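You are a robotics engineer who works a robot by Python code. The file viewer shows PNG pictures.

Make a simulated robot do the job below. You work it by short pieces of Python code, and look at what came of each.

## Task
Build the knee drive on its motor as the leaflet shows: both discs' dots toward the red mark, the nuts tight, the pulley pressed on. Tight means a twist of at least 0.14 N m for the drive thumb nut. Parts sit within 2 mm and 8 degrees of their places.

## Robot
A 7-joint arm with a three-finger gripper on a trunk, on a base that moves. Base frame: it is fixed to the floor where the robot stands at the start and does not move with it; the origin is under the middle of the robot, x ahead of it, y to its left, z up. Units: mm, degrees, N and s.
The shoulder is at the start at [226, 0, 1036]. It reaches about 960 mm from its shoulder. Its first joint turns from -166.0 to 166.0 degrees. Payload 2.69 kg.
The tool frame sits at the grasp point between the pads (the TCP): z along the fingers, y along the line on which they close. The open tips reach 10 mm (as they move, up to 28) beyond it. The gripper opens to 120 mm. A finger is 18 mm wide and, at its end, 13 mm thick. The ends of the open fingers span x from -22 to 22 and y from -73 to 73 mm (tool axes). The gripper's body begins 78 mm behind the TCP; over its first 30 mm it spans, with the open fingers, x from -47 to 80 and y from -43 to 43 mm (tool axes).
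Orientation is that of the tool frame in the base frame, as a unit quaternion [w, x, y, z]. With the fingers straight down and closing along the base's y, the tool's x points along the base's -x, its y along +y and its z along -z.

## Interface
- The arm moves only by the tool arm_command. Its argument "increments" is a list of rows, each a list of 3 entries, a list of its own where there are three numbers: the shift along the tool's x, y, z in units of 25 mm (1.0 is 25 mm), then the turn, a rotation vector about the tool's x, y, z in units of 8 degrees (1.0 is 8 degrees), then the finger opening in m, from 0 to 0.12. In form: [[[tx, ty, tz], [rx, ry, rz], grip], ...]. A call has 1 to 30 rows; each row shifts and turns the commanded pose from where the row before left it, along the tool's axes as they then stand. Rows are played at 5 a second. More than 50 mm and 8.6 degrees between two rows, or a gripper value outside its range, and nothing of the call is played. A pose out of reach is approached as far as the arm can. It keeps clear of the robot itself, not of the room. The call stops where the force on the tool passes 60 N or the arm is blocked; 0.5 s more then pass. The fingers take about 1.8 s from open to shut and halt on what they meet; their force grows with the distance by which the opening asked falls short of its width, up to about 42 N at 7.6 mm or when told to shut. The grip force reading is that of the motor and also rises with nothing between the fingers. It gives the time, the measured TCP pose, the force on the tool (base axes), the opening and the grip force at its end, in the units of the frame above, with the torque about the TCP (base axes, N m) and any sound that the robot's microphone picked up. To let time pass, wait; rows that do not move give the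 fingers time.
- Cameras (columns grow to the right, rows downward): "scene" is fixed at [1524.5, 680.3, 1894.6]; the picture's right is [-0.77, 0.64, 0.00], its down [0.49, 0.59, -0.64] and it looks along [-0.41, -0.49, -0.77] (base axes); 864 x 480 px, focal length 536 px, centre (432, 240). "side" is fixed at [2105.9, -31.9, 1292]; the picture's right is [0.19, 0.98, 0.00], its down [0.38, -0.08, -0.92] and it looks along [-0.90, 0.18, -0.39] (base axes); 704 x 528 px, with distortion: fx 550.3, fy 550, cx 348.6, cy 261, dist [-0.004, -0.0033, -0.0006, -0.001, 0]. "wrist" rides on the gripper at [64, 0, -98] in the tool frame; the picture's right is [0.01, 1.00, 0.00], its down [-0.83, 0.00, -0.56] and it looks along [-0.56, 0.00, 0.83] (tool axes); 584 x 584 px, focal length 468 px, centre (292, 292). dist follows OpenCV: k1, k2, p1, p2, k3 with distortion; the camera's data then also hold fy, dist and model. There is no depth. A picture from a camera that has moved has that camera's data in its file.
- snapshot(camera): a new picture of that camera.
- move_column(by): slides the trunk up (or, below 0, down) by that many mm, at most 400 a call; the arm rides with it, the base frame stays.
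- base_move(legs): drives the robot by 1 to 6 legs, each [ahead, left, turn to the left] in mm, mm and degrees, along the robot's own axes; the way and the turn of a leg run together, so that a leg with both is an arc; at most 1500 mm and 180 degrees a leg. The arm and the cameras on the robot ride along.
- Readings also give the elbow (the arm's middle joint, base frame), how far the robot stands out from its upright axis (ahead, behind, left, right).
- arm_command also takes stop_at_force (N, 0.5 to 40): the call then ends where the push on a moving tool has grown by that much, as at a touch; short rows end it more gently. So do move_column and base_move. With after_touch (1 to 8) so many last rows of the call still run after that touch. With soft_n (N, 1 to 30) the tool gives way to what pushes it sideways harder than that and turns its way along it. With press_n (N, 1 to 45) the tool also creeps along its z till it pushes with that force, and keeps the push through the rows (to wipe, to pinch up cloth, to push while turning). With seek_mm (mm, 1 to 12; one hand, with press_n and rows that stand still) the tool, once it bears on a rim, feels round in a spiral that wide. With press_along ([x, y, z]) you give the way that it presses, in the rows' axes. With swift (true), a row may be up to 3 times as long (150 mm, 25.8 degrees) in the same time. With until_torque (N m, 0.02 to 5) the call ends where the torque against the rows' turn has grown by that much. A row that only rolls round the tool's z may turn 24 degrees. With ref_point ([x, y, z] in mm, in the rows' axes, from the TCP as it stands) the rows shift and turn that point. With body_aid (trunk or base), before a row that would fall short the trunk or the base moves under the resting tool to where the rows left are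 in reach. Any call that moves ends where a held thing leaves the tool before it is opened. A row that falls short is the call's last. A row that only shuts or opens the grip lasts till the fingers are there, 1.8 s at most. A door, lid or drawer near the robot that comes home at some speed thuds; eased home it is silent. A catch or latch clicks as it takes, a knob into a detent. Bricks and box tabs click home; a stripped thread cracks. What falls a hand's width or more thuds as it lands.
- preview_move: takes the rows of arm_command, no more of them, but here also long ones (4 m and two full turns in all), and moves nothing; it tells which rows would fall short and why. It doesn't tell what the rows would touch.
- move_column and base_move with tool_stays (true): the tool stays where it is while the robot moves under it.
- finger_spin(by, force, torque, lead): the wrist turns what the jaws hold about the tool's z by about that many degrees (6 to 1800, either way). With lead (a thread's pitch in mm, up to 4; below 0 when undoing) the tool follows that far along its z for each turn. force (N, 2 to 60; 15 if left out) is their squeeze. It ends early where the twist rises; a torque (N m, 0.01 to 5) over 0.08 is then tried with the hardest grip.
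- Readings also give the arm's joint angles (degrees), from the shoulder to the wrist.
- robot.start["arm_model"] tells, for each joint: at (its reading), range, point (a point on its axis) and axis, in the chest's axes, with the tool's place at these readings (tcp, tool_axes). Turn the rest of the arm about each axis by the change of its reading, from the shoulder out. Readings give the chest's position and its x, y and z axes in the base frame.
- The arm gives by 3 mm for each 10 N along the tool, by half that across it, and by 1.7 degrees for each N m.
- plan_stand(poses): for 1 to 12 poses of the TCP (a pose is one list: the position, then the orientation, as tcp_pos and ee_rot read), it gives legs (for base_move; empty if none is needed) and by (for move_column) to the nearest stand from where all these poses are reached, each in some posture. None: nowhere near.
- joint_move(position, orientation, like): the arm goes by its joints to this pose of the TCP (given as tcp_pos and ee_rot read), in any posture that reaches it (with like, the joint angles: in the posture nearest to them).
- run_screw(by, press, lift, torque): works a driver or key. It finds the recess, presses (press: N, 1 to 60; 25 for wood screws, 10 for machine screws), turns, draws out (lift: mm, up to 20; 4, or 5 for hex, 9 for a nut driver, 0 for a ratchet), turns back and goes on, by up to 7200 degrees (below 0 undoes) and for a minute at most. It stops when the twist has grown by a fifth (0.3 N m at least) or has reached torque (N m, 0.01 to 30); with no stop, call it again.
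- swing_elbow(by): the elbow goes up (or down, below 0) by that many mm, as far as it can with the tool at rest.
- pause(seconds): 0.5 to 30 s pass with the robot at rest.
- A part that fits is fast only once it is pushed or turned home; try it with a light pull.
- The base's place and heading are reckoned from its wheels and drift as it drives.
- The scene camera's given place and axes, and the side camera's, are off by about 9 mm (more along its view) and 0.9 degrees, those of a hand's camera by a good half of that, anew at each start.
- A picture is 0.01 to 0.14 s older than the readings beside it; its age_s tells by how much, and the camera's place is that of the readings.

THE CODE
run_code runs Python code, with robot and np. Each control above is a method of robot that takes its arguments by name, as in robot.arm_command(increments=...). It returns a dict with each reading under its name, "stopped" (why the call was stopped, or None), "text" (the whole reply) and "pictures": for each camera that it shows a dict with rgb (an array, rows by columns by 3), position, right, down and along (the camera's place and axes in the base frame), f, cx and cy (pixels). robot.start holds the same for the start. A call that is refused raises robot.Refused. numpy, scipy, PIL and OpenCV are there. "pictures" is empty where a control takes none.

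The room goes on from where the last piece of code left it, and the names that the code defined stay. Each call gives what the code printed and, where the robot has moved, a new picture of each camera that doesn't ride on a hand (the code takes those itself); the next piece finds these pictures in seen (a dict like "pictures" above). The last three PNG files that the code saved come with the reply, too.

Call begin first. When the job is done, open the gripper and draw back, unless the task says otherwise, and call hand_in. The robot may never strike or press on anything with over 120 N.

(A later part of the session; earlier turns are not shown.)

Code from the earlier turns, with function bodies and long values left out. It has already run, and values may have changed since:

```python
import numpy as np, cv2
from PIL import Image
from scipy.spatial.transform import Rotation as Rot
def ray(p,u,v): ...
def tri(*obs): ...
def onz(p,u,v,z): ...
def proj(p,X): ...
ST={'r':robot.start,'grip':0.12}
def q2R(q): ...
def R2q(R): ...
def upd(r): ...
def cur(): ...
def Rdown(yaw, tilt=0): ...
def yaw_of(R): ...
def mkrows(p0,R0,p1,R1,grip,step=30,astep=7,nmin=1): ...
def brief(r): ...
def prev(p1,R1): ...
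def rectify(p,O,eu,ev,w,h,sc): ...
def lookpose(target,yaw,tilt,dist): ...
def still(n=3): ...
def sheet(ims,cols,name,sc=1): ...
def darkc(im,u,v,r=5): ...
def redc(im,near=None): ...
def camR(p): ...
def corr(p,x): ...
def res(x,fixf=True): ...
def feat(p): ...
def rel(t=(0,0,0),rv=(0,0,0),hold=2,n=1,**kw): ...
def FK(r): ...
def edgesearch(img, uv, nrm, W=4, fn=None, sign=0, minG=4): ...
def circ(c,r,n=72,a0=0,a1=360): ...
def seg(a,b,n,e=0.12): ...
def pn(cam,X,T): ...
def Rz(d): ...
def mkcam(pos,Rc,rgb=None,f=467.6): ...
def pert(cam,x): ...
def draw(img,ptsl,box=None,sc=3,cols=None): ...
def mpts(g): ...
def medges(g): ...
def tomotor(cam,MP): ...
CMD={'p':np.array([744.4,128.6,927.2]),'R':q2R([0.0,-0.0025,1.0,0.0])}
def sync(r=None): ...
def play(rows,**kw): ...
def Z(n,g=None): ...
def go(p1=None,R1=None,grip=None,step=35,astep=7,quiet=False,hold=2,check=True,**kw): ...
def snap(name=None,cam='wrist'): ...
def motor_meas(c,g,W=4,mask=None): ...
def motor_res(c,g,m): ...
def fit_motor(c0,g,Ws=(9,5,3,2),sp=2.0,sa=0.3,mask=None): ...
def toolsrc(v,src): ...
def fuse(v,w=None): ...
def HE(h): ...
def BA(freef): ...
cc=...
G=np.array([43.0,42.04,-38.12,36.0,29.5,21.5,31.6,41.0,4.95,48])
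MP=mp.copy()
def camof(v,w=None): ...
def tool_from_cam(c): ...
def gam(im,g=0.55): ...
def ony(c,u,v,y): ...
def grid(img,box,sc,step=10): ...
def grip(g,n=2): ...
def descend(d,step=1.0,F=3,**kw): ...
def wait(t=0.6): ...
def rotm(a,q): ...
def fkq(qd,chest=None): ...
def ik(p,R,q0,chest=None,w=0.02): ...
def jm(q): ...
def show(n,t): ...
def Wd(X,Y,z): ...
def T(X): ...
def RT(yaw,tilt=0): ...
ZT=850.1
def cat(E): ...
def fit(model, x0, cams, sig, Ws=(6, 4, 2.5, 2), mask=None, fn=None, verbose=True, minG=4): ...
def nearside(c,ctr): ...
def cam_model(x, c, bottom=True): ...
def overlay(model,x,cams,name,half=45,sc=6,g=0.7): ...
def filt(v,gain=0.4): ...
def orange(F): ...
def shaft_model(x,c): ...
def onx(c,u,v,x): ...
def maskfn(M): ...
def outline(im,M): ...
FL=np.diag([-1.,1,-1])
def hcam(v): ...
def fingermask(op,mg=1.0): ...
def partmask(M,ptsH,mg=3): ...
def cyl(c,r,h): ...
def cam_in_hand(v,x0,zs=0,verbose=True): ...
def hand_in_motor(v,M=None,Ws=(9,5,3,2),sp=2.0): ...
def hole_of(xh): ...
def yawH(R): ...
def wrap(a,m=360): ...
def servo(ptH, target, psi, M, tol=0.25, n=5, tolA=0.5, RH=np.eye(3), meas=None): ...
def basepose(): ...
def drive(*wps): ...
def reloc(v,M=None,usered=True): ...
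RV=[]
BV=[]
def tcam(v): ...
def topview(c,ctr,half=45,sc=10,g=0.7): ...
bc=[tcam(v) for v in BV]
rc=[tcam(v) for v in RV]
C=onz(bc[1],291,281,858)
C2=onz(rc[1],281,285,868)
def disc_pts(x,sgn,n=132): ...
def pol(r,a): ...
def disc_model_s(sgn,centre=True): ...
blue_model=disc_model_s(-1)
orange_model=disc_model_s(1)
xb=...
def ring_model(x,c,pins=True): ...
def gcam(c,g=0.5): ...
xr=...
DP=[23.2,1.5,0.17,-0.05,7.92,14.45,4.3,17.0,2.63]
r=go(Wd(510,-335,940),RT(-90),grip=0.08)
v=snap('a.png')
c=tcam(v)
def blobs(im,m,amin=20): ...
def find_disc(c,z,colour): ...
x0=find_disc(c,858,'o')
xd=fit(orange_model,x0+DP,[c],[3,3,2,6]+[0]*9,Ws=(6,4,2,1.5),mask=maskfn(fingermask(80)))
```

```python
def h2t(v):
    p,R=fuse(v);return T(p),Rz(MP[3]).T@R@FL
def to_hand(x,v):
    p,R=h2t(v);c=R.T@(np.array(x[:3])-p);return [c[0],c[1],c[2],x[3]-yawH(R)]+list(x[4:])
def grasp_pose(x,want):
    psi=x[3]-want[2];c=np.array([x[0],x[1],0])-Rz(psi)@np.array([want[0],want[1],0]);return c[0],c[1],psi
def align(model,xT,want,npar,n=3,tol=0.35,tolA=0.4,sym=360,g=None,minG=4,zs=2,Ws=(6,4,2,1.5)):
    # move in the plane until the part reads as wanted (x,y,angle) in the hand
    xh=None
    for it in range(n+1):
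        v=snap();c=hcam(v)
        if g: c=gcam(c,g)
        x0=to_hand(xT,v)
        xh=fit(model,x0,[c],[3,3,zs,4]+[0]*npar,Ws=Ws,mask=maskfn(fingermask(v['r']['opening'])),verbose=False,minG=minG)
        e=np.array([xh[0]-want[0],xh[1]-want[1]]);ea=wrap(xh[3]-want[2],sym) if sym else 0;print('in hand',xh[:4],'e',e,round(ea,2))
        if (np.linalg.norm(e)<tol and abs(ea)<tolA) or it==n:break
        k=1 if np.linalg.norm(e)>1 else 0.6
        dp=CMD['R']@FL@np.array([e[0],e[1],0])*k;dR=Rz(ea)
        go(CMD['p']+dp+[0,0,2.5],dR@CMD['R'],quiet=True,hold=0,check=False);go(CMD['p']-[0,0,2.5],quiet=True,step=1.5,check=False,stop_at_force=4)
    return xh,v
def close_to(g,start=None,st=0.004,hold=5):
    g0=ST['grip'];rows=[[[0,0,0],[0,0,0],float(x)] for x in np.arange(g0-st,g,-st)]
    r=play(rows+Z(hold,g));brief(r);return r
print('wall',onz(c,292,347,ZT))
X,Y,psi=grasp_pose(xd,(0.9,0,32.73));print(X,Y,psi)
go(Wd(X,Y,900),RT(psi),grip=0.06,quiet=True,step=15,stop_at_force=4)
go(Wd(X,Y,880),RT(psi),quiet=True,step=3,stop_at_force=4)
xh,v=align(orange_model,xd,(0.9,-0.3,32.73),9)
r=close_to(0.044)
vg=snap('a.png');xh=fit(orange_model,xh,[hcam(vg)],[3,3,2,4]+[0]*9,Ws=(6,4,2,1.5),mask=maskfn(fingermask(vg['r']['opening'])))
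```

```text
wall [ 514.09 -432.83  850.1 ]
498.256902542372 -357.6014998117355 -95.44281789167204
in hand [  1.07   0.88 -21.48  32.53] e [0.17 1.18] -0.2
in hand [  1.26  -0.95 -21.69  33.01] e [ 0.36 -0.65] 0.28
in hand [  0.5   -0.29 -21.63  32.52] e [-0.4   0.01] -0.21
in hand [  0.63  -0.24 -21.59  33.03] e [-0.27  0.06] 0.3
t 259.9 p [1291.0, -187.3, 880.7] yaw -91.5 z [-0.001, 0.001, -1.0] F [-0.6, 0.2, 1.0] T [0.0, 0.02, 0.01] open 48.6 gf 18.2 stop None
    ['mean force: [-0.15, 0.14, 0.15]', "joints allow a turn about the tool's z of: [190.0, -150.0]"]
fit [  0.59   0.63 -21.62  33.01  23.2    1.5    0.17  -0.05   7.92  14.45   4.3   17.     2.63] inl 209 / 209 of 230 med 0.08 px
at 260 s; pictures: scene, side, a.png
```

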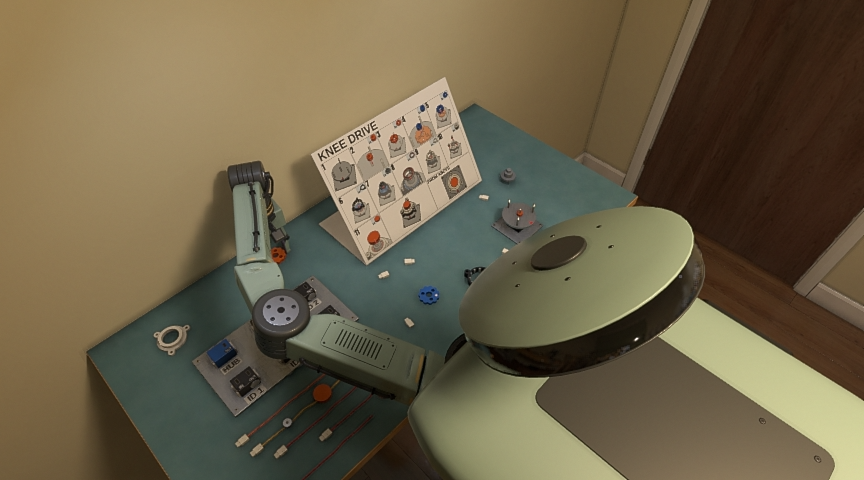

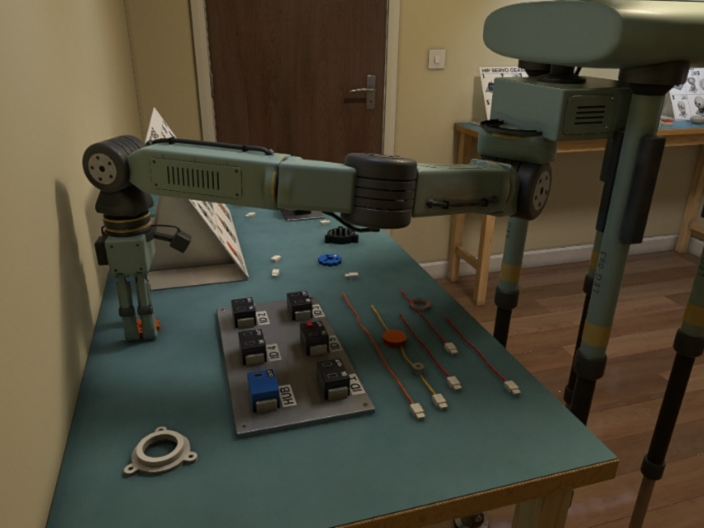

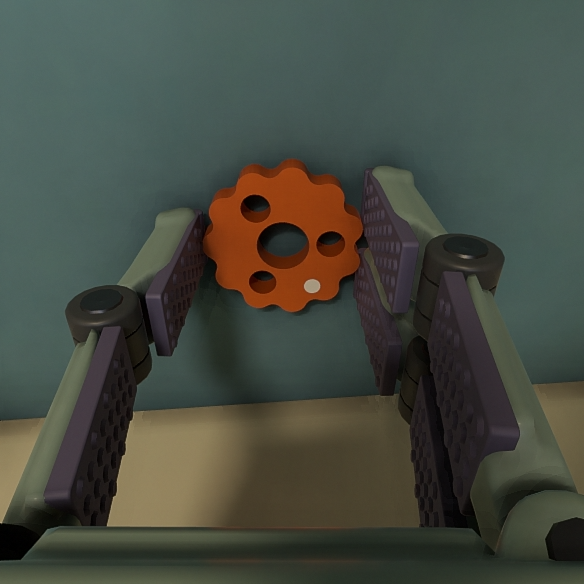

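```python
go(CMD['p']+[0,0,100],quiet=True,step=15)
go(Wd(480,-90,1000),RT(-130),quiet=True)
go(Wd(200,10,1000),RT(-220),quiet=True)
r=go(Wd(0,0,975),RT(-303));print(r['joint angles'],r['elbow'])
go(Wd(-1.5,-0.5,MP[2]+29.6+33),RT(-303),quiet=True,step=5,stop_at_force=4)
v=snap();print(filt(v))
xh=fit(orange_model,xh,[hcam(v)],[3,3,2,4]+[0]*9,Ws=(4,2,1.5),mask=maskfn(fingermask(v['r']['opening'])))
M=partmask(fingermask(v['r']['opening'],2),cyl(xh[:3],25,8))
p,R,x,q=hand_in_motor(v,M);print(p,x,q)
def viz(v,extra=[],name='a.png',box=(60,10,520,420),g=.7):
    Image.fromarray(draw(gam(v['rgb'],g),[proj(v['c'],medges(G)[0])[v['m']['ok']],proj(v['c'],np.array(list(mpts(G).values())))]+extra,box,3)).save(name)
viz(v)
```

```text
t 270.5 p [766.5, 133.0, 974.4] yaw 61.3 z [0.005, 0.003, -1.0] F [-0.2, 0.4, -1.2] T [-0.01, 0.03, 0.0] open 48.6 gf 18.4 stop None
    ['mean force: [-0.57, -0.16, -0.38]', "joints allow a turn about the tool's z of: [60.0, -290.0]"]
[17.1, 102.7, 77.8, 83.3, -101.6, -103.6, 110.5] [1117.7, 113.5, 1121.0]
(array([-0.45, -0.03, -1.3 ]), array([ 0.19, -0.32,  0.14]))
fit [  0.6    0.63 -21.63  33.    23.2    1.5    0.17  -0.05   7.92  14.45   4.3   17.     2.63] inl 203 / 209 of 230 med 0.11 px
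[-1.62 -0.51 62.11] [ 0.27 -0.02  0.78 -0.   -0.05  0.02] (31, 33, 'D')
at 272 s; pictures: scene, side, a.png
```

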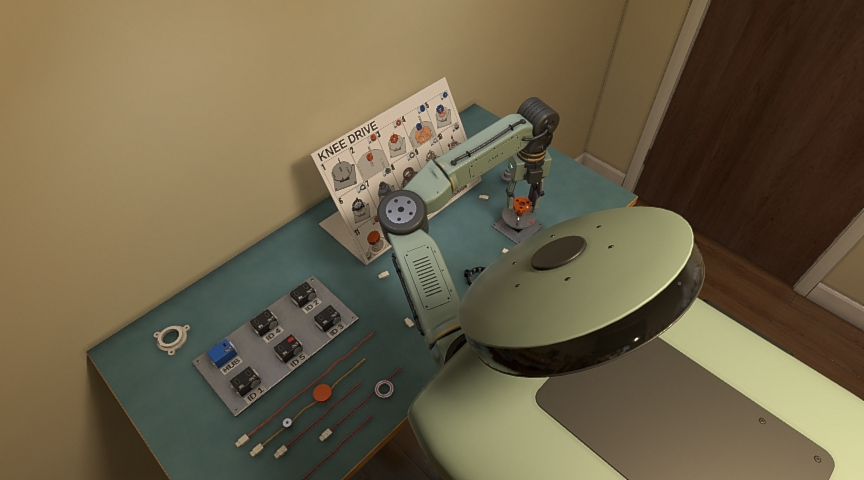

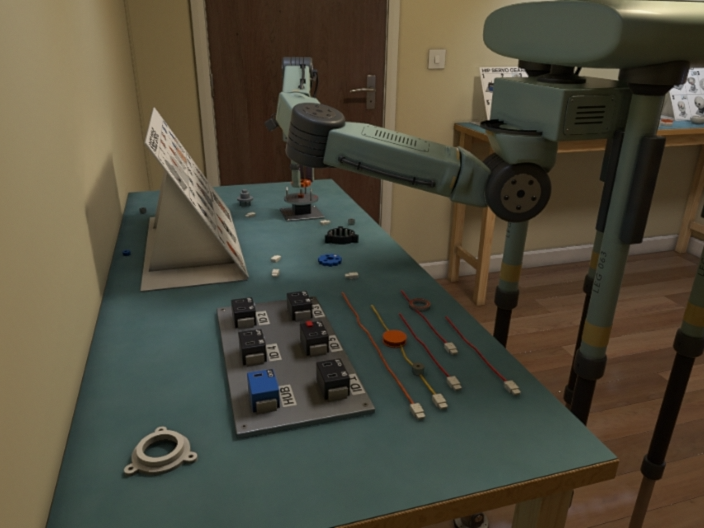

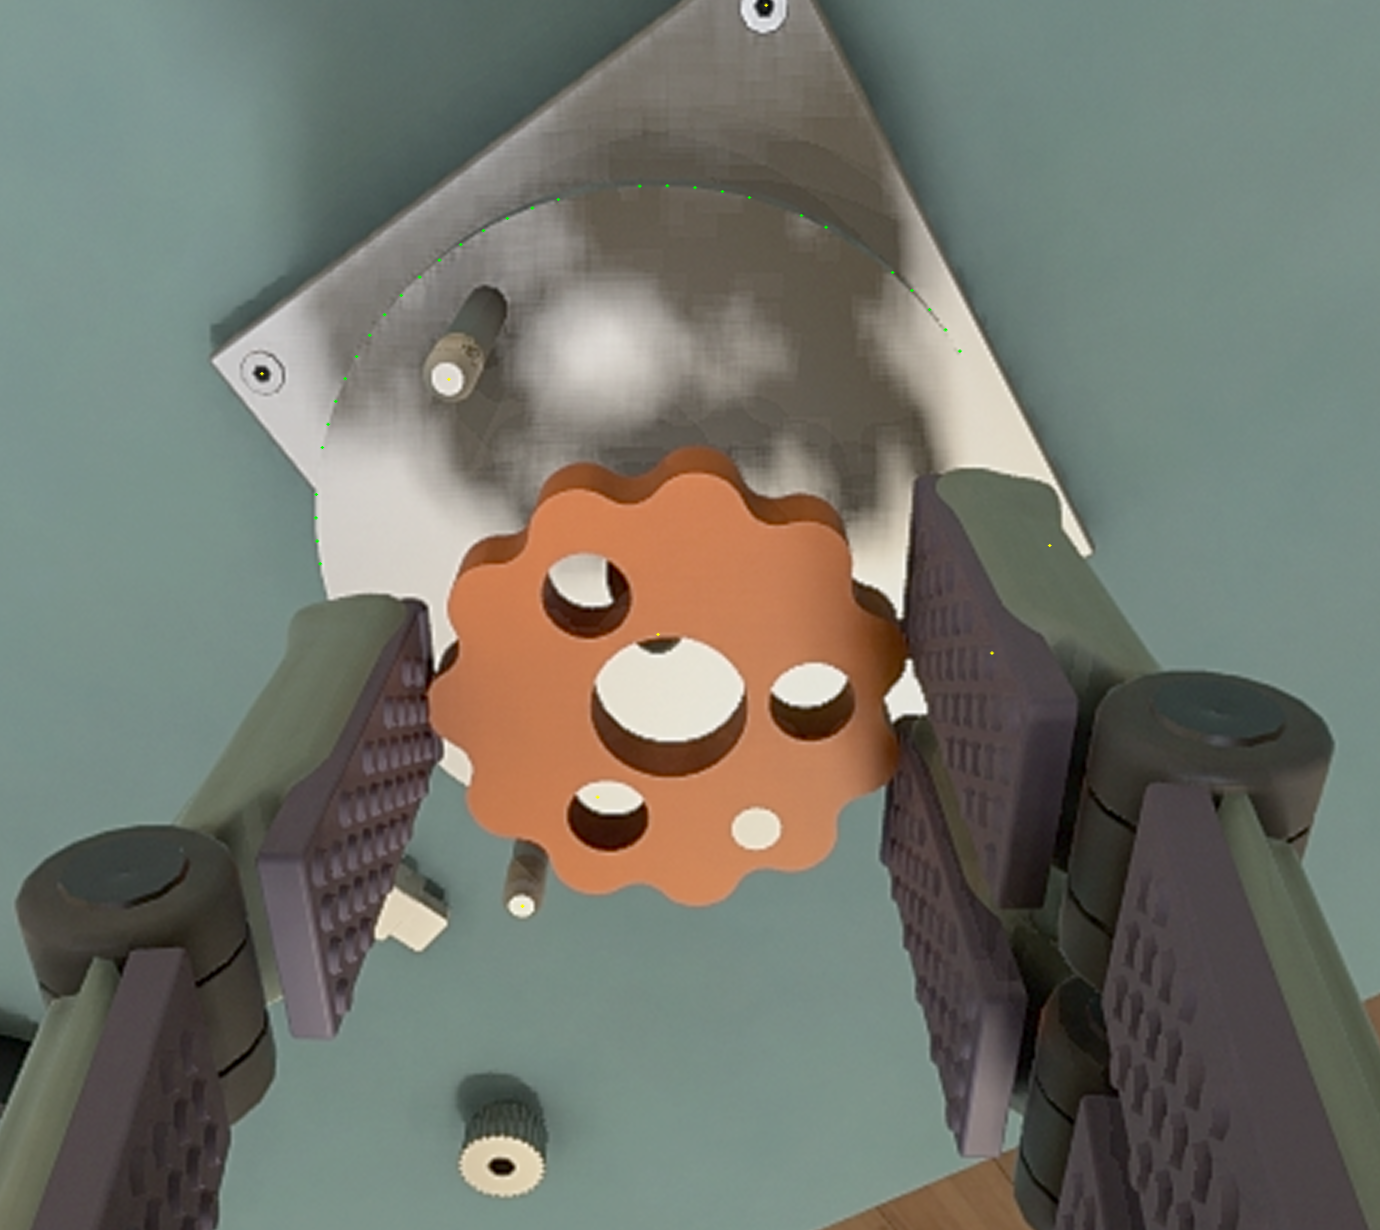

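```python
def extra_model(x,c,vis=True):
    a,zt,zb,rs,hs=x;E=[];cp=c['position']
    for k in range(4):
        R=Rz(90*k);z=zb if (R.T@cp)[0]>a else zt
        E.append(seg(R@[a,-a,z],R@[a,a,z],16,0.03))
    for k in (30,150,270): E.append(circ(pol(36,k)+[0,0,hs],rs,10))
    return cat(E)
def extra_ok(X,c):
    cp=c['position'];t=(0-X[:,2])/(cp[2]-X[:,2]);h=X+t[:,None]*(cp-X)
    return (X[:,2]>0)|(np.linalg.norm(h[:,:2],axis=1)>45.5)
for c in cc: c['f']=467.6
def mk(uv,c): return extra_ok(extra_model(XE,c)[0],c)
XE=np.array([48,-38.6,-44,1.55,29.5])
cc2=[fit_motor(c,G,Ws=(3,2))[0] for c in cc]
XE=fit(extra_model,XE,cc2,[1,2,2,.5,1],Ws=(3,2,1.5),mask=mk)
def motor_meas(c,g,W=4,mask=None):
    X,Tg=medges(g);X2,T2=extra_model(XE,c);ok2=extra_ok(X2,c)
    uv,n=pn(c,X,Tg);d,b,ok=edgesearch(c['rgb'],uv,n,W)
    uv2,n2=pn(c,X2,T2);d2,b2,o2=edgesearch(c['rgb'],uv2,n2,min(W,4));ok2&=o2
    if W>3: ok2&=X2[:,2]<0
    if not ST.get('studs',True): ok2&=X2[:,2]<0
    X=np.vstack([X,X2]);uv=np.vstack([uv,uv2]);n=np.vstack([n,n2]);d=np.concatenate([d,d2]);ok=np.concatenate([ok,ok2])
    if mask is not None: ok&=mask(uv)
    ok&=uv[:,1]<520
    scr={};P=mpts(g)
    for k in 'ABCD':
        X_=P[k];t=(0-X_[2])/(c['position'][2]-X_[2]);h=X_+t*(c['position']-X_)
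        if np.linalg.norm(h[:2])<g[0]+3.5: continue
        u,v=proj(c,X_);mg=W+6
        if not(mg<u<583-mg and mg<v<515) or (mask is not None and not mask(np.array([[u,v]]))[0]): continue
        try: u2,v2=darkc(c['rgb'],u,v,r=int(max(4,W+1)));u2,v2=darkc(c['rgb'],u2,v2,r=4)
        except Exception: continue
        if np.hypot(u2-u,v2-v)<W+1.5: scr[k]=np.array([u2,v2])
    return dict(ok=ok,q=uv+d[:,None]*n,n=n,scr=scr,X=X)
def motor_res(c,g,m):
    e=((proj(c,m['X'])-m['q'])*m['n']).sum(1);e=(e*np.where(m['X'][:,2]<-1,0.6,1))[m['ok']];P=mpts(g)
    return np.concatenate([e/0.4]+[(proj(c,P[k])-uv)/0.25 for k,uv in m['scr'].items()])
def viz(v,extra=[],name='a.png',box=(60,0,520,420),g=.7):
    Image.fromarray(draw(gam(v['rgb'],g),[proj(v['c'],v['m']['X'])[v['m']['ok']],proj(v['c'],np.array(list(mpts(G).values())))]+extra,box,3)).save(name)
p,R,x,q=hand_in_motor(v,M);print(p,x,q)
print([np.round(fit_motor(c,G,Ws=(3,2))[1][:3],2).tolist() for c in cc2[10:18]])
def servo(ptH,target,psi,M,tol=0.3,n=4,tolA=0.3,RH=np.eye(3),meas=None,up=3):
    meas=meas or hand_in_motor
    for it in range(n+1):
        v=snap();p,R,x,q=meas(v,M);e=p+R@ptH-np.array(target);Rd=Rz(psi)@RH
        er=np.degrees(Rot.from_matrix(R@Rd.T).as_rotvec())
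        print(it,'err',e,'ang',er,q,'F',ST['r']['force'])
        if (np.hypot(e[0],e[1])<tol and abs(e[2])<1.0 and np.abs(er).max()<tolA) or it==n: break
        pd=np.array(target)-Rd@ptH;Rm=Rz(MP[3]);rot=np.abs(er).max()>tolA*0.6
        dR=Rm@Rd@R.T@Rm.T if rot else np.eye(3)
        dp=Rm@(pd-p) if rot else Rm@(-e)
        if np.hypot(e[0],e[1])<0.9: dp[:2]*=0.55
        if np.linalg.norm(dp)<1.5:
            go(CMD['p']+dp+[0,0,up],dR@CMD['R'],quiet=True,hold=0,check=False);r=go(CMD['p']-[0,0,up],quiet=True,step=1.0,check=False,stop_at_force=4)
        else: r=go(CMD['p']+dp,dR@CMD['R'],quiet=True,step=2,check=False,stop_at_force=4)
        if r['stopped']: brief(r);break
    return v,p,R
bot=xh[:3]-[0,0,8];psi=90-xh[3]
v,p,R=servo(bot,[-1.54,0,32],psi,M)
print('stud in hand',R.T@(pol(36,150)+[0,0,29.5]-p))
r=descend(12,0.6,3);brief(r)
v=snap();p,R,x,q=hand_in_motor(v,M);print(p+R@bot,q);viz(v)
```

```text
fit [ 47.57 -39.63 -39.91   1.47  30.04] inl 1293 / 1447 of 2162 med 0.21 px
[-1.68 -0.41 62.79] [ 0.33  0.29  1.61 -0.1   0.05 -0.04] (79, 84, 'AD')
[[-0.07, -0.25, -0.09], [0.07, 0.11, 0.1], [0.24, -0.11, 0.01], [-0.03, -0.09, -0.02], [0.12, 0.03, 0.05], [-0.09, 0.1, -0.12], [-0.12, -0.18, 0.04], [-0.11, 0.08, 0.02]]
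0 err [-0.2   0.48  1.14] ang [ 0.05 -0.28  0.11] (80, 84, 'AD') F [0.6, 0.0, 0.4]
1 err [-0.35  0.17  0.56] ang [0.01 0.42 0.14] (81, 86, 'AD') F [1.0, -0.2, -0.2]
2 err [ 0.45 -0.5   0.51] ang [ 0.06 -0.23 -0.38] (80, 87, 'AD') F [0.3, -0.3, -0.8]
3 err [-0.41  0.15 -0.03] ang [-0.34  0.11  0.15] (84, 89, 'AD') F [-1.0, 0.2, -0.2]
4 err [-0.22  0.24 -0.39] ang [0.4  0.11 0.12] (82, 85, 'AD') F [-0.4, 0.1, 0.4]
stud in hand [ -0.46  34.97 -31.92]
t 283.0 p [765.5, 132.2, 941.3] yaw 61.4 z [-0.001, 0.006, -1.0] F [-0.5, 0.3, 0.3] T [0.03, 0.02, 0.0] open 48.6 gf 18.5 stop None
    ["joints allow a turn about the tool's z of: [60.0, -290.0]"]
[-1.96  0.32 20.08] (85, 92, 'AD')
at 283 s; pictures: scene, side, a.png
```

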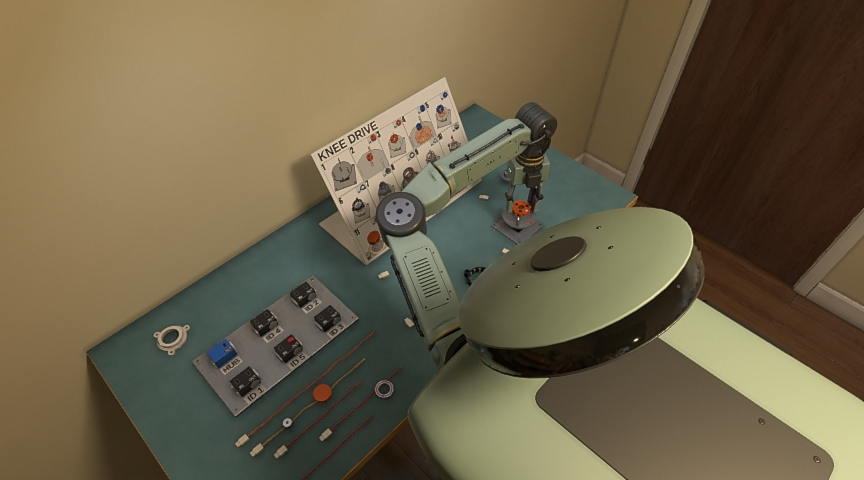

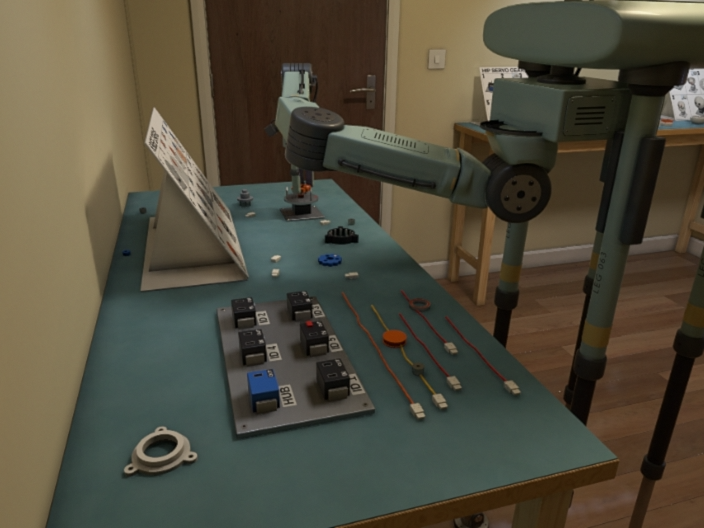

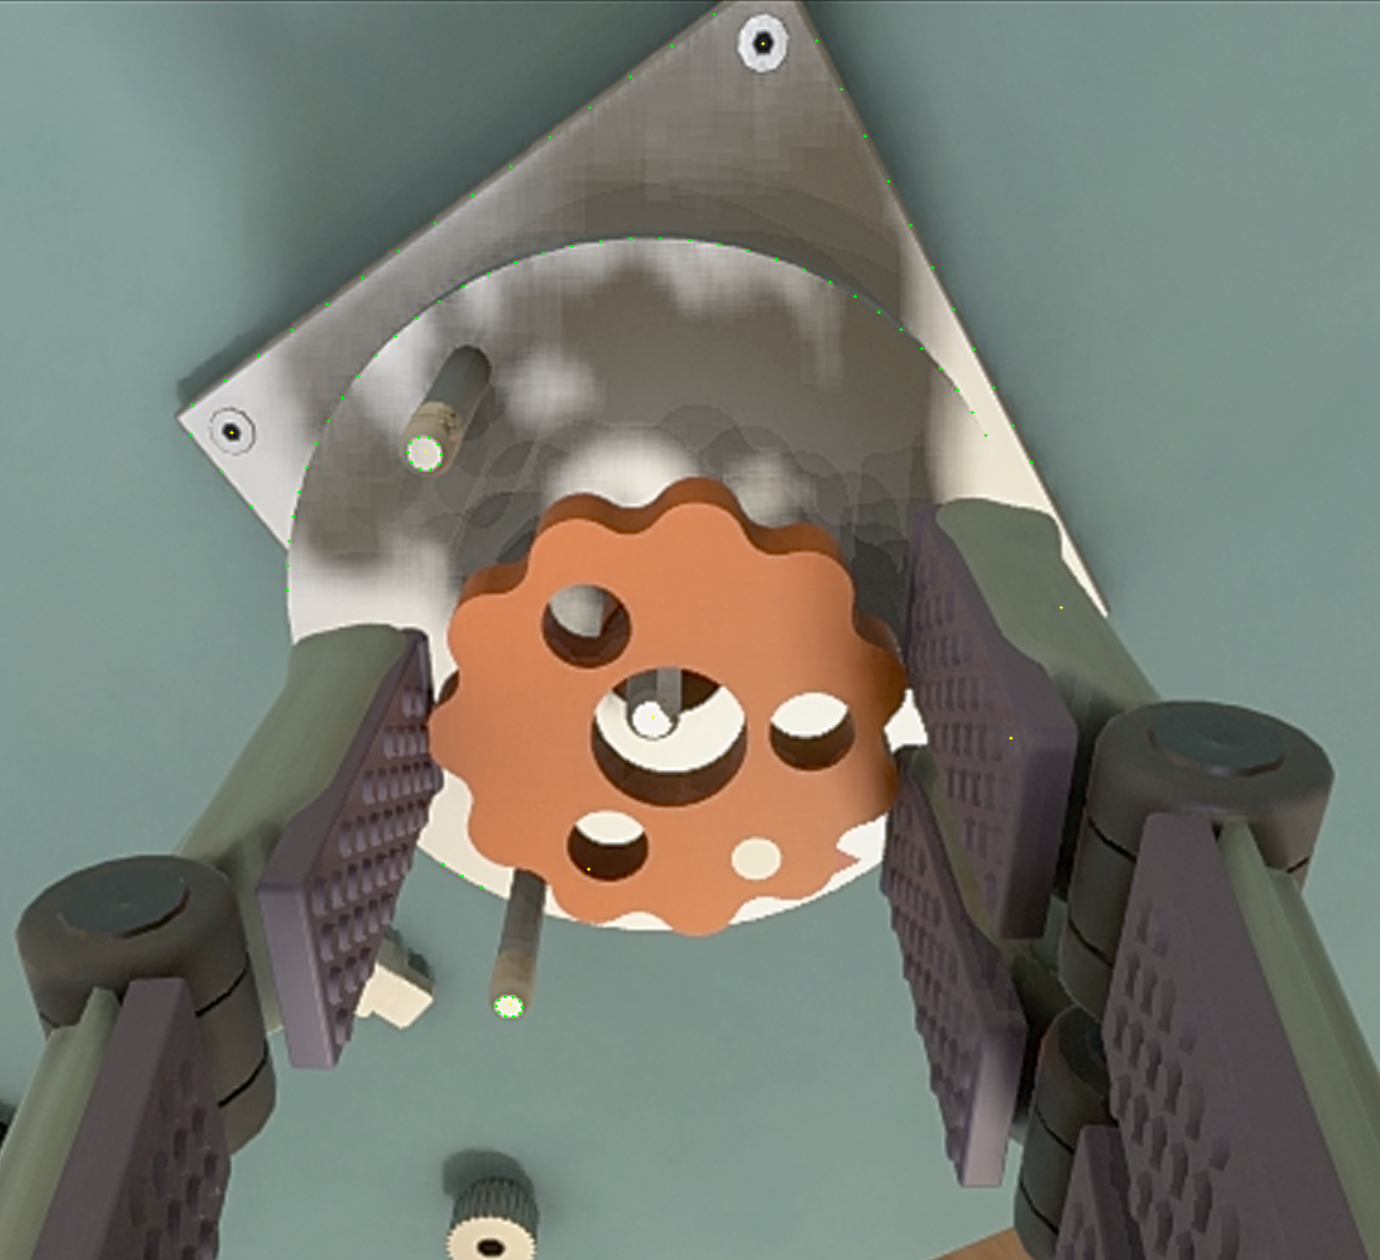

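```python
G[4]=30.0;G[5]=21.8
r=descend(8.5,0.7,3)
v,p,R=servo(bot,[-1.54,0,10.5],psi,M,tol=0.25,tolA=0.45)
r=descend(13,0.5,4);brief(r)
v=snap();xh2=fit(orange_model,xh,[hcam(v)],[3,3,2,4]+[0]*9,Ws=(4,2,1.5),mask=maskfn(fingermask(v['r']['opening'])))
p,R,x,q=hand_in_motor(v,M);print(p+R@(xh2[:3]-[0,0,8]),xh2[3]+yawH(R),q);viz(v)
```

```text
0 err [ 0.04  0.61 -0.54] ang [0.42 0.07 0.1 ] (108, 114, 'AD') F [-0.1, 0.2, 0.0]
1 err [-0.01 -0.01  0.72] ang [-0.29  0.07 -0.38] (112, 118, 'AD') F [0.7, 0.9, -0.8]
t 293.6 p [766.2, 131.5, 923.2] yaw 60.9 z [-0.001, -0.003, -1.0] F [-0.3, -1.1, 0.8] T [0.01, 0.01, -0.02] open 48.6 gf 18.6 stop stopped in row 26: the force on the tool changed by as much as was asked; the commanded pose now lies on the row's line, as far along as the tool got
    ["joints allow a turn about the tool's z of: [60.0, -290.0]", "stopped in row 26: the force on the tool changed by as much as was asked; the commanded pose now lies on the row's line, as far along as the tool got"]
fit [  0.65   0.62 -21.76  33.    23.2    1.5    0.17  -0.05   7.92  14.45   4.3   17.     2.63] inl 205 / 209 of 230 med 0.12 px
[-1.64 -0.45  0.52] 89.60939358305126 (110, 118, 'AD')
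at 294 s; pictures: scene, side, a.png
```

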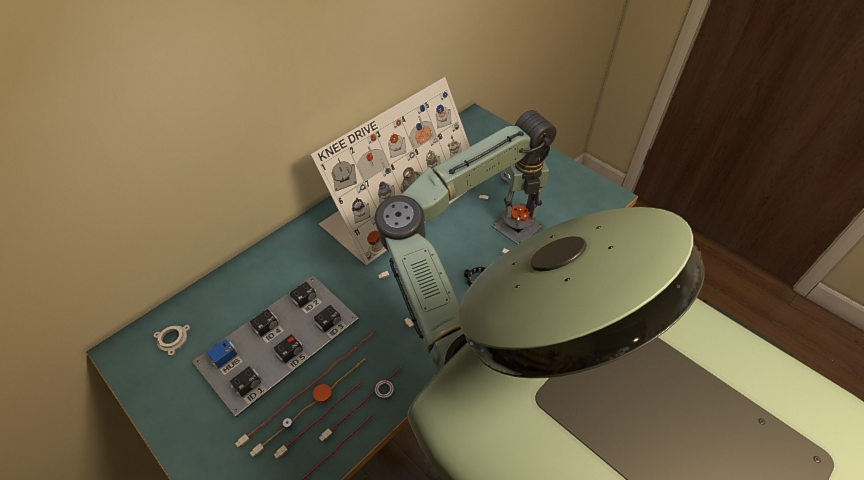

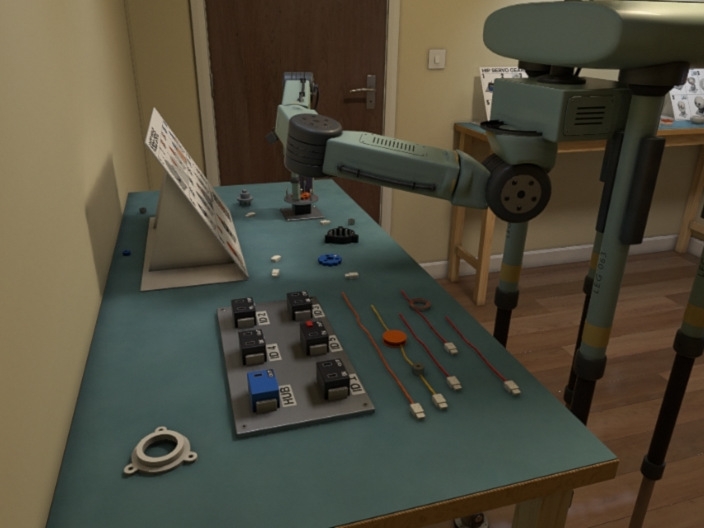

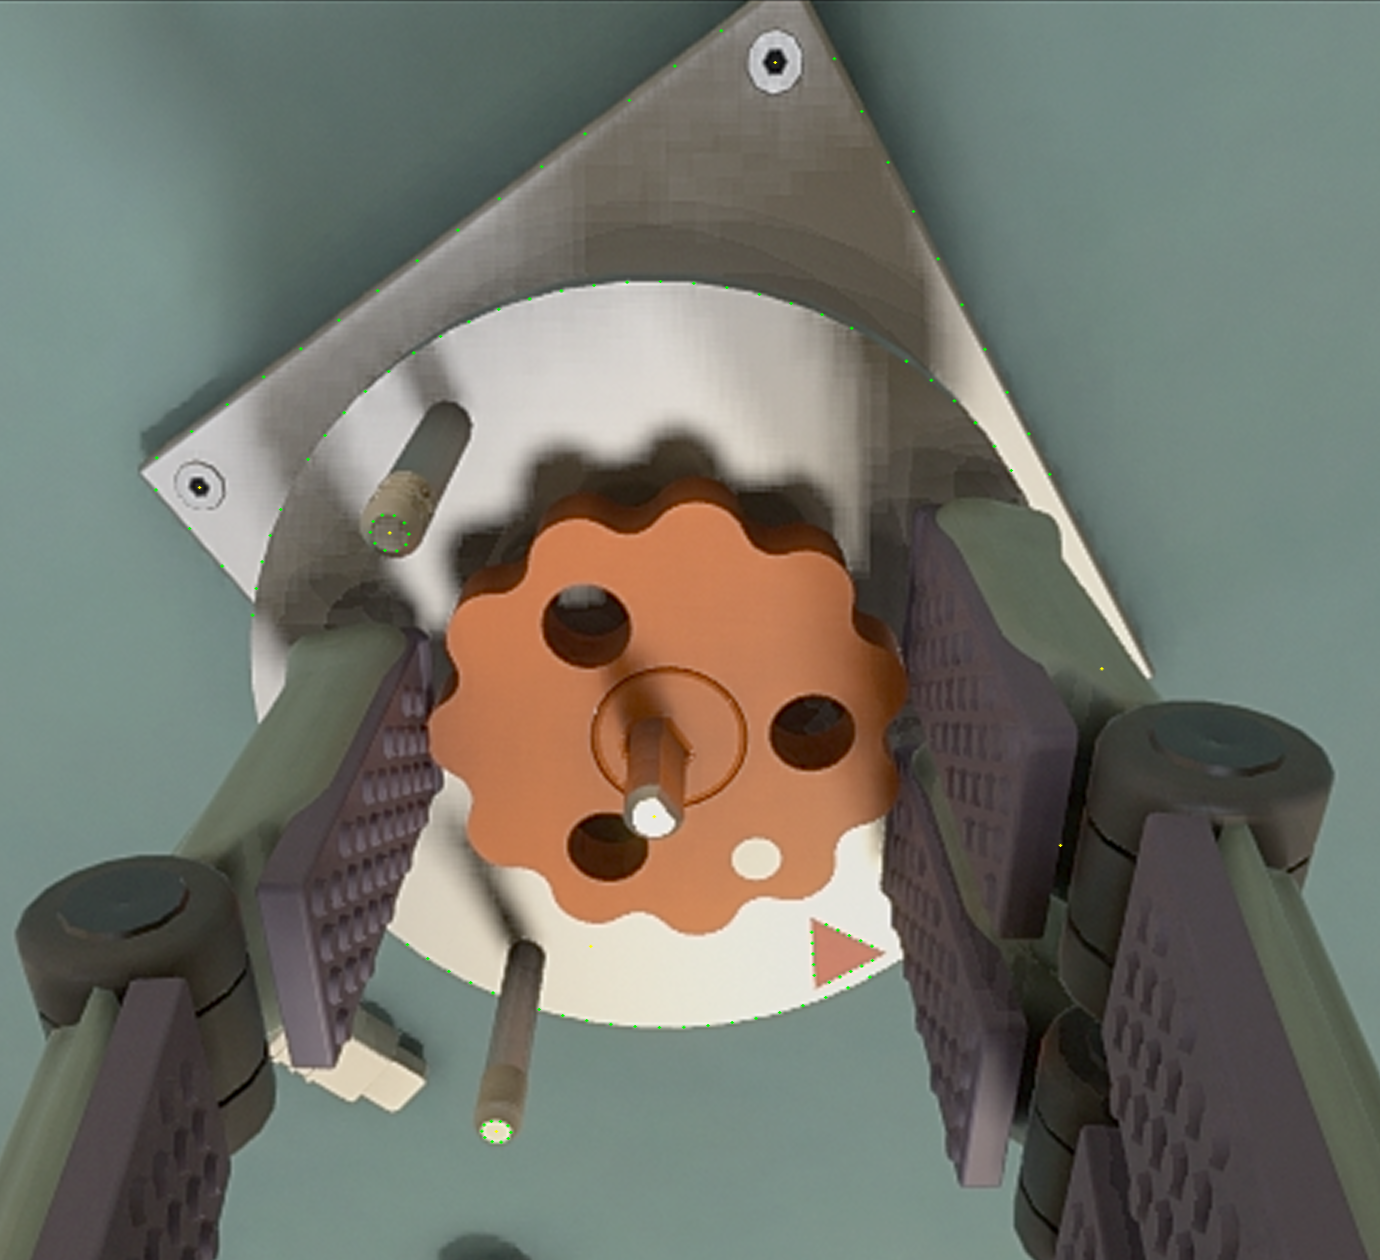

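```python
grip(0.055);r=go(CMD['p']+[0,0,40],step=2.5,stop_at_force=4);grip(0.09)
v=snap();p,R,x,q=hand_in_motor(v,fingermask(90,2));print(p,q)
xx=fit(orange_model,[-1.5,0,8,90]+DP,[v['c']],[1,1,1,4]+[0]*9,Ws=(4,2,1.5))
overlay(orange_model,xx,[v['c']],'a.png',85,4)
```

```text
t 298.3 p [766.1, 131.2, 963.4] yaw 60.9 z [-0.001, -0.003, -1.0] F [0.7, 0.0, 0.9] T [0.0, 0.01, 0.04] open 54.4 gf 0.1 stop None
    ['mean force: [0.12, -0.27, -0.19]', "joints allow a turn about the tool's z of: [60.0, -290.0]"]
[-1.07 -0.61 70.19] (165, 169, 'ABD')
fit [-1.63 -0.38  8.48 89.68 23.2   1.5   0.17 -0.05  7.92 14.45  4.3  17.    2.63] inl 221 / 229 of 230 med 0.13 px
at 300 s; pictures: scene, side, a.png
```

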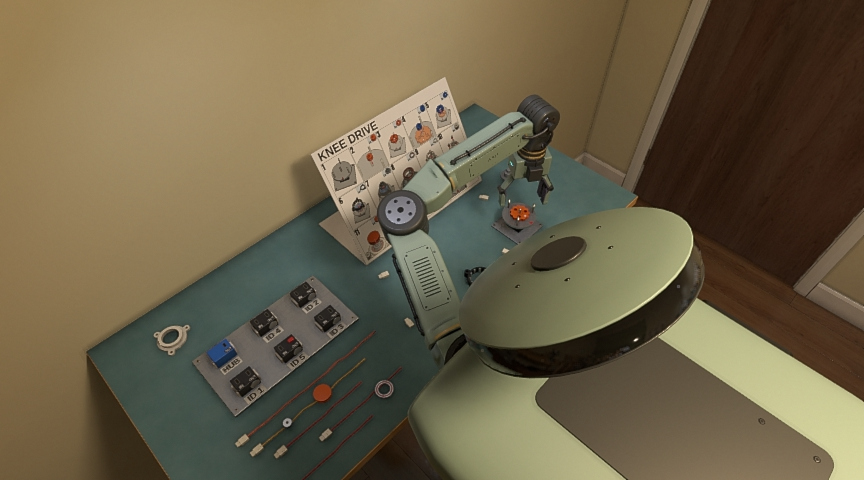

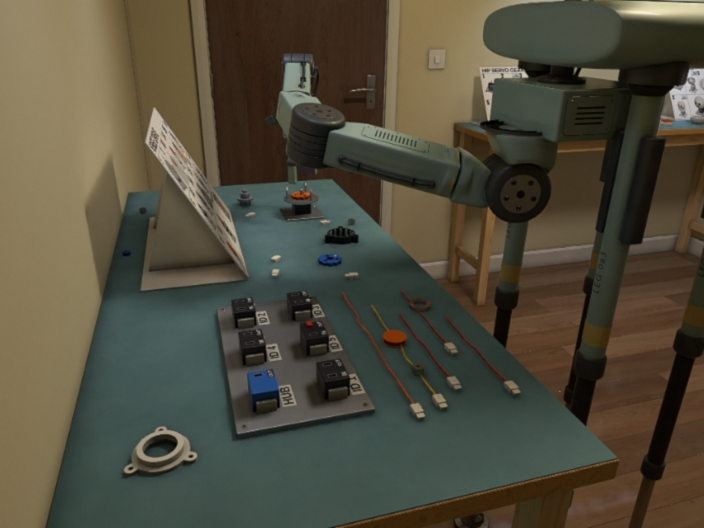

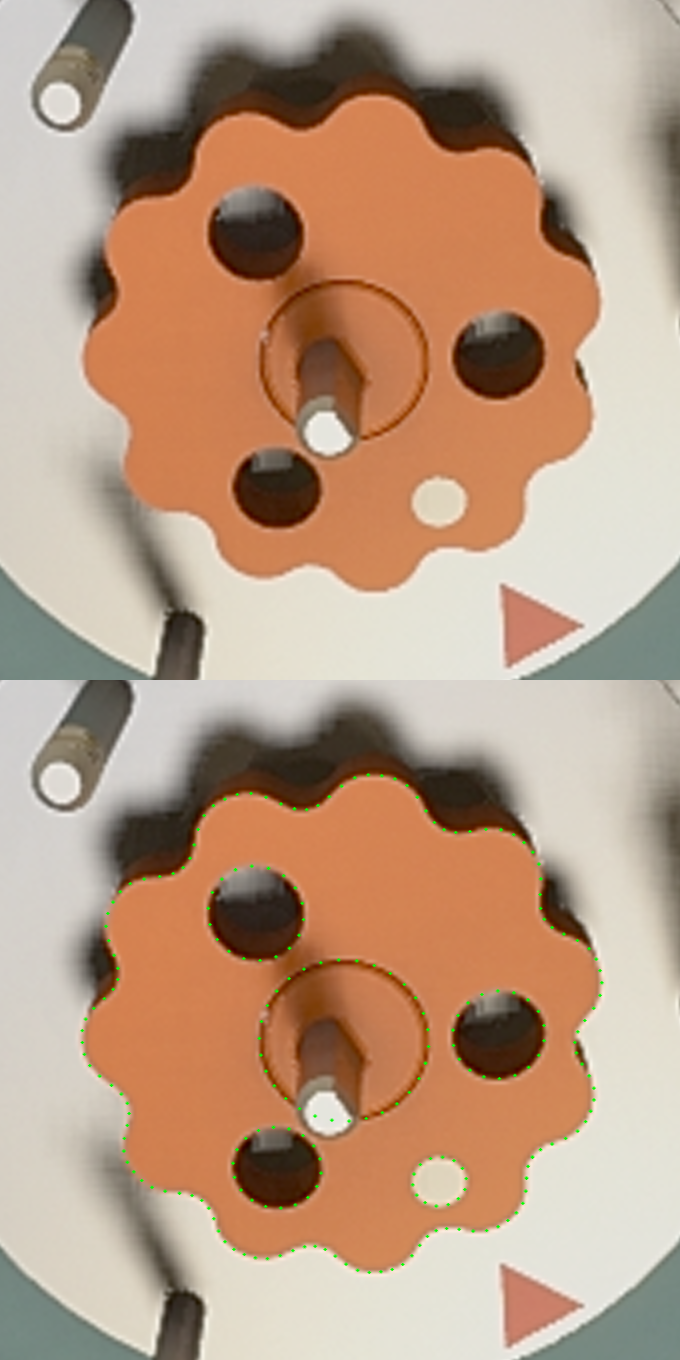

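```python
go(CMD['p']+[0,0,60],quiet=True)
go(Wd(250,0,1080),RT(-200),quiet=True)
r=go(Wd(560,-130,1150),RT(-90,15),grip=0.06);print(r['joint angles'],r['stands out'])
r=drive((470,650,-90),(-300,650,0))
if not r['stopped']: r=drive((-730,520,0),(-730,-10,0))
r=go(Wd(-40,0,1000),RT(0,0),grip=0.12);v=snap('a.png')
```

```text
t 308.3 p [1334.3, 48.2, 1152.5] yaw -85.3 z [0.025, -0.26, -0.965] F [-0.9, -0.3, 0.1] T [-0.01, -0.01, -0.01] open 60.5 gf 0.2 stop None
    ['mean force: [0.3, 0.25, 0.4]', "joints allow a turn about the tool's z of: [220.0, -10.0]"]
[-73.2, 115.7, 53.1, 104.1, -116.0, -104.5, -43.8] [666.0, 306.0, 366.0, 306.0]
[[-140.0, 2.0, 0.0], [0.0, 0.0, -1.0], [-0.0, -770.0, 0.0], [0.0, 0.0, 90.0]]
t 319.9 p [1052.2, 883.5, 1154.1] yaw 4.2 z [0.257, 0.021, -0.966] F [0.5, -0.3, 0.3] T [-0.01, -0.01, 0.02] open 60.5 gf 0.1 stop None
base (array([-297.86,  645.7 ]), np.float64(0.34949723448532755))
[[-433.0, -123.0, 0.0], [0.0, -530.0, 0.0]]
t 326.9 p [665.5, 177.4, 1152.3] yaw 4.0 z [0.257, 0.023, -0.966] F [-0.2, -0.4, 0.2] T [0.03, -0.01, 0.02] open 60.5 gf 0.0 stop None
base (array([-734.35,  -27.5 ]), np.float64(0.34949723448532755))
t 328.6 p [728.2, 129.4, 1000.0] yaw 4.5 z [-0.006, -0.002, -1.0] F [0.5, -0.2, 0.2] T [0.03, -0.01, 0.0] open 120.0 gf 0.1 stop None
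    ['mean force: [0.17, -0.12, -0.16]', "joints allow a turn about the tool's z of: [220.0, -130.0]"]
at 329 s; pictures: scene, side, a.png
```

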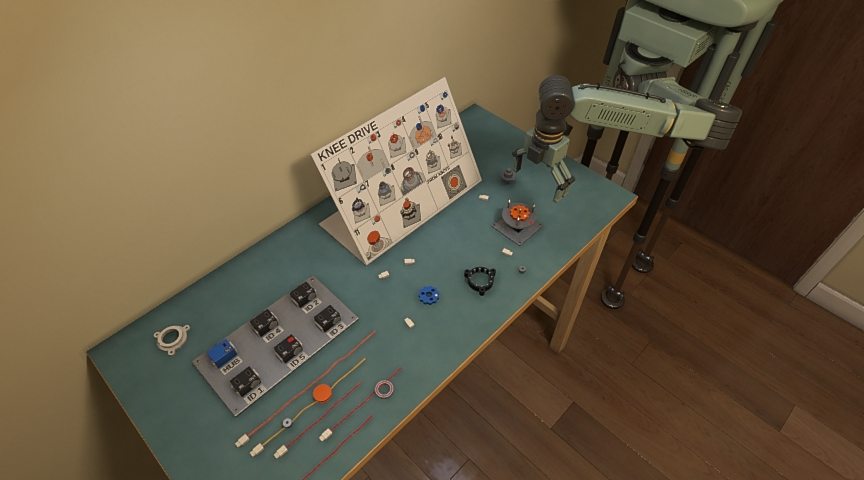

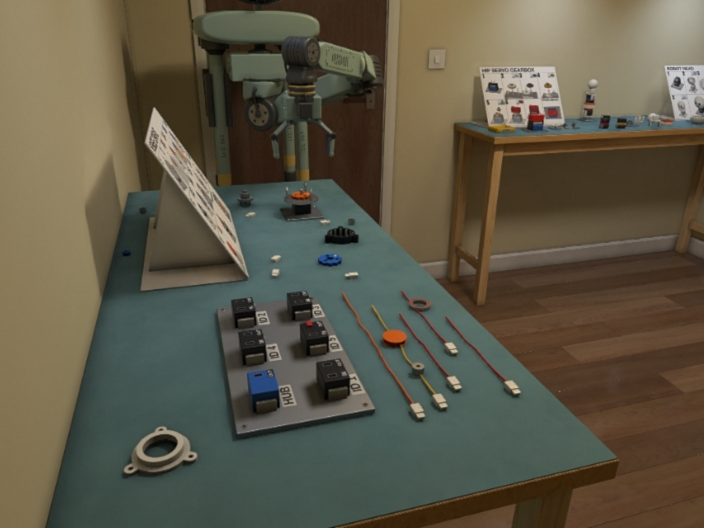

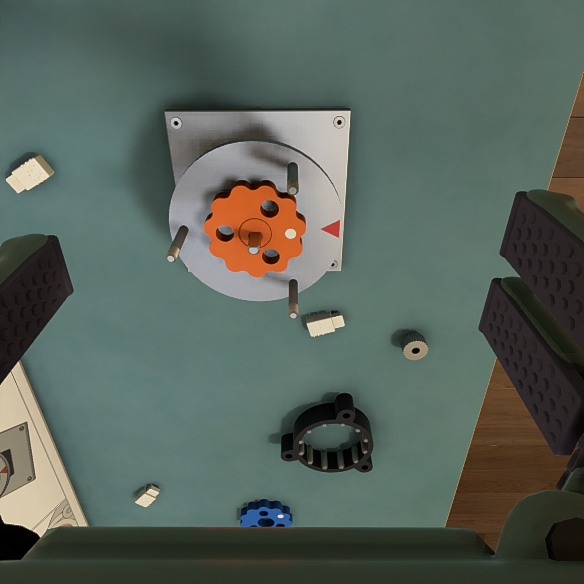

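```python
def redc(im,near=None):
    f=im.astype(float);s_=(f[...,0]-0.5*(f[...,1]+f[...,2]))/(f.sum(2)+20)
    m=((s_>0.22)&(np.abs(f[...,1]-f[...,2])<0.14*f[...,0])).astype(np.uint8);m=cv2.morphologyEx(m,cv2.MORPH_OPEN,np.ones((3,3),np.uint8))
    n,lab,st,c=cv2.connectedComponentsWithStats(m)
    if near is None: k=1+np.argmax(st[1:,4])
    else:
        dd=np.linalg.norm(c-np.array(near),axis=1)+1e3*(st[:,4]<50);dd[0]=1e9;k=np.argmin(dd)
    return tuple(c[k]),st[k,4]
print(redc(v['rgb']));reloc(v,fingermask(120,2))
go(Wd(-20,0,960),RT(-20,0),quiet=True);v=snap();filt(v);reloc(v,fingermask(120,2));print(basepose())
go(Wd(-150,-150,1020),RT(0),grip=0.05,quiet=True)
r=go(Wd(-160,-355,960),RT(0));print(r['joint angles'],T(r['elbow']))
N1=snap('a.png');filt(N1)
r=go(Wd(-125,-365,975),RT(0,30));print(r['joint angles'],T(r['elbow']))
N2=snap('b.png');filt(N2)
```

```text
((np.float64(332.5753424657534), np.float64(228.63698630136986)), np.int32(146))
MP [764.   118.55 894.18   5.  ] z seen 893.18 (162, 169, 'AB') [-0.   -0.    1.   -0.01  0.05  0.  ]
MP [763.58 118.22 894.18   5.07] z seen 893.49 (148, 164, 'AB') [-0.   -0.    0.68 -0.02  0.06 -0.  ]
(array([-730.04,   -2.35]), np.float64(-0.4670711368155134))
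t 333.7 p [635.9, -249.4, 959.9] yaw 4.9 z [-0.0, 0.006, -1.0] F [0.5, -0.5, 0.6] T [0.01, -0.04, 0.0] open 49.6 gf 0.1 stop None
    ['mean force: [0.79, -0.25, -0.27]', "joints allow a turn about the tool's z of: [270.0, -80.0]"]
[-7.5, 108.7, 81.7, 99.5, -109.8, -95.0, -94.7] [-166.7     4.92 1153.3 ]
t 335.2 p [669.3, -257.5, 975.1] yaw 5.0 z [0.503, 0.043, -0.863] F [0.7, -0.6, 0.1] T [0.01, 0.02, 0.01] open 49.6 gf 0.0 stop None
    ['mean force: [0.09, 0.25, -0.12]', "joints allow a turn about the tool's z of: [270.0, -70.0]"]
[-5.5, 112.7, 83.1, 110.5, -84.5, -96.7, -105.3] [-171.7    -8.39 1175.7 ]
at 335 s; pictures: scene, side, a.png, b.png
```

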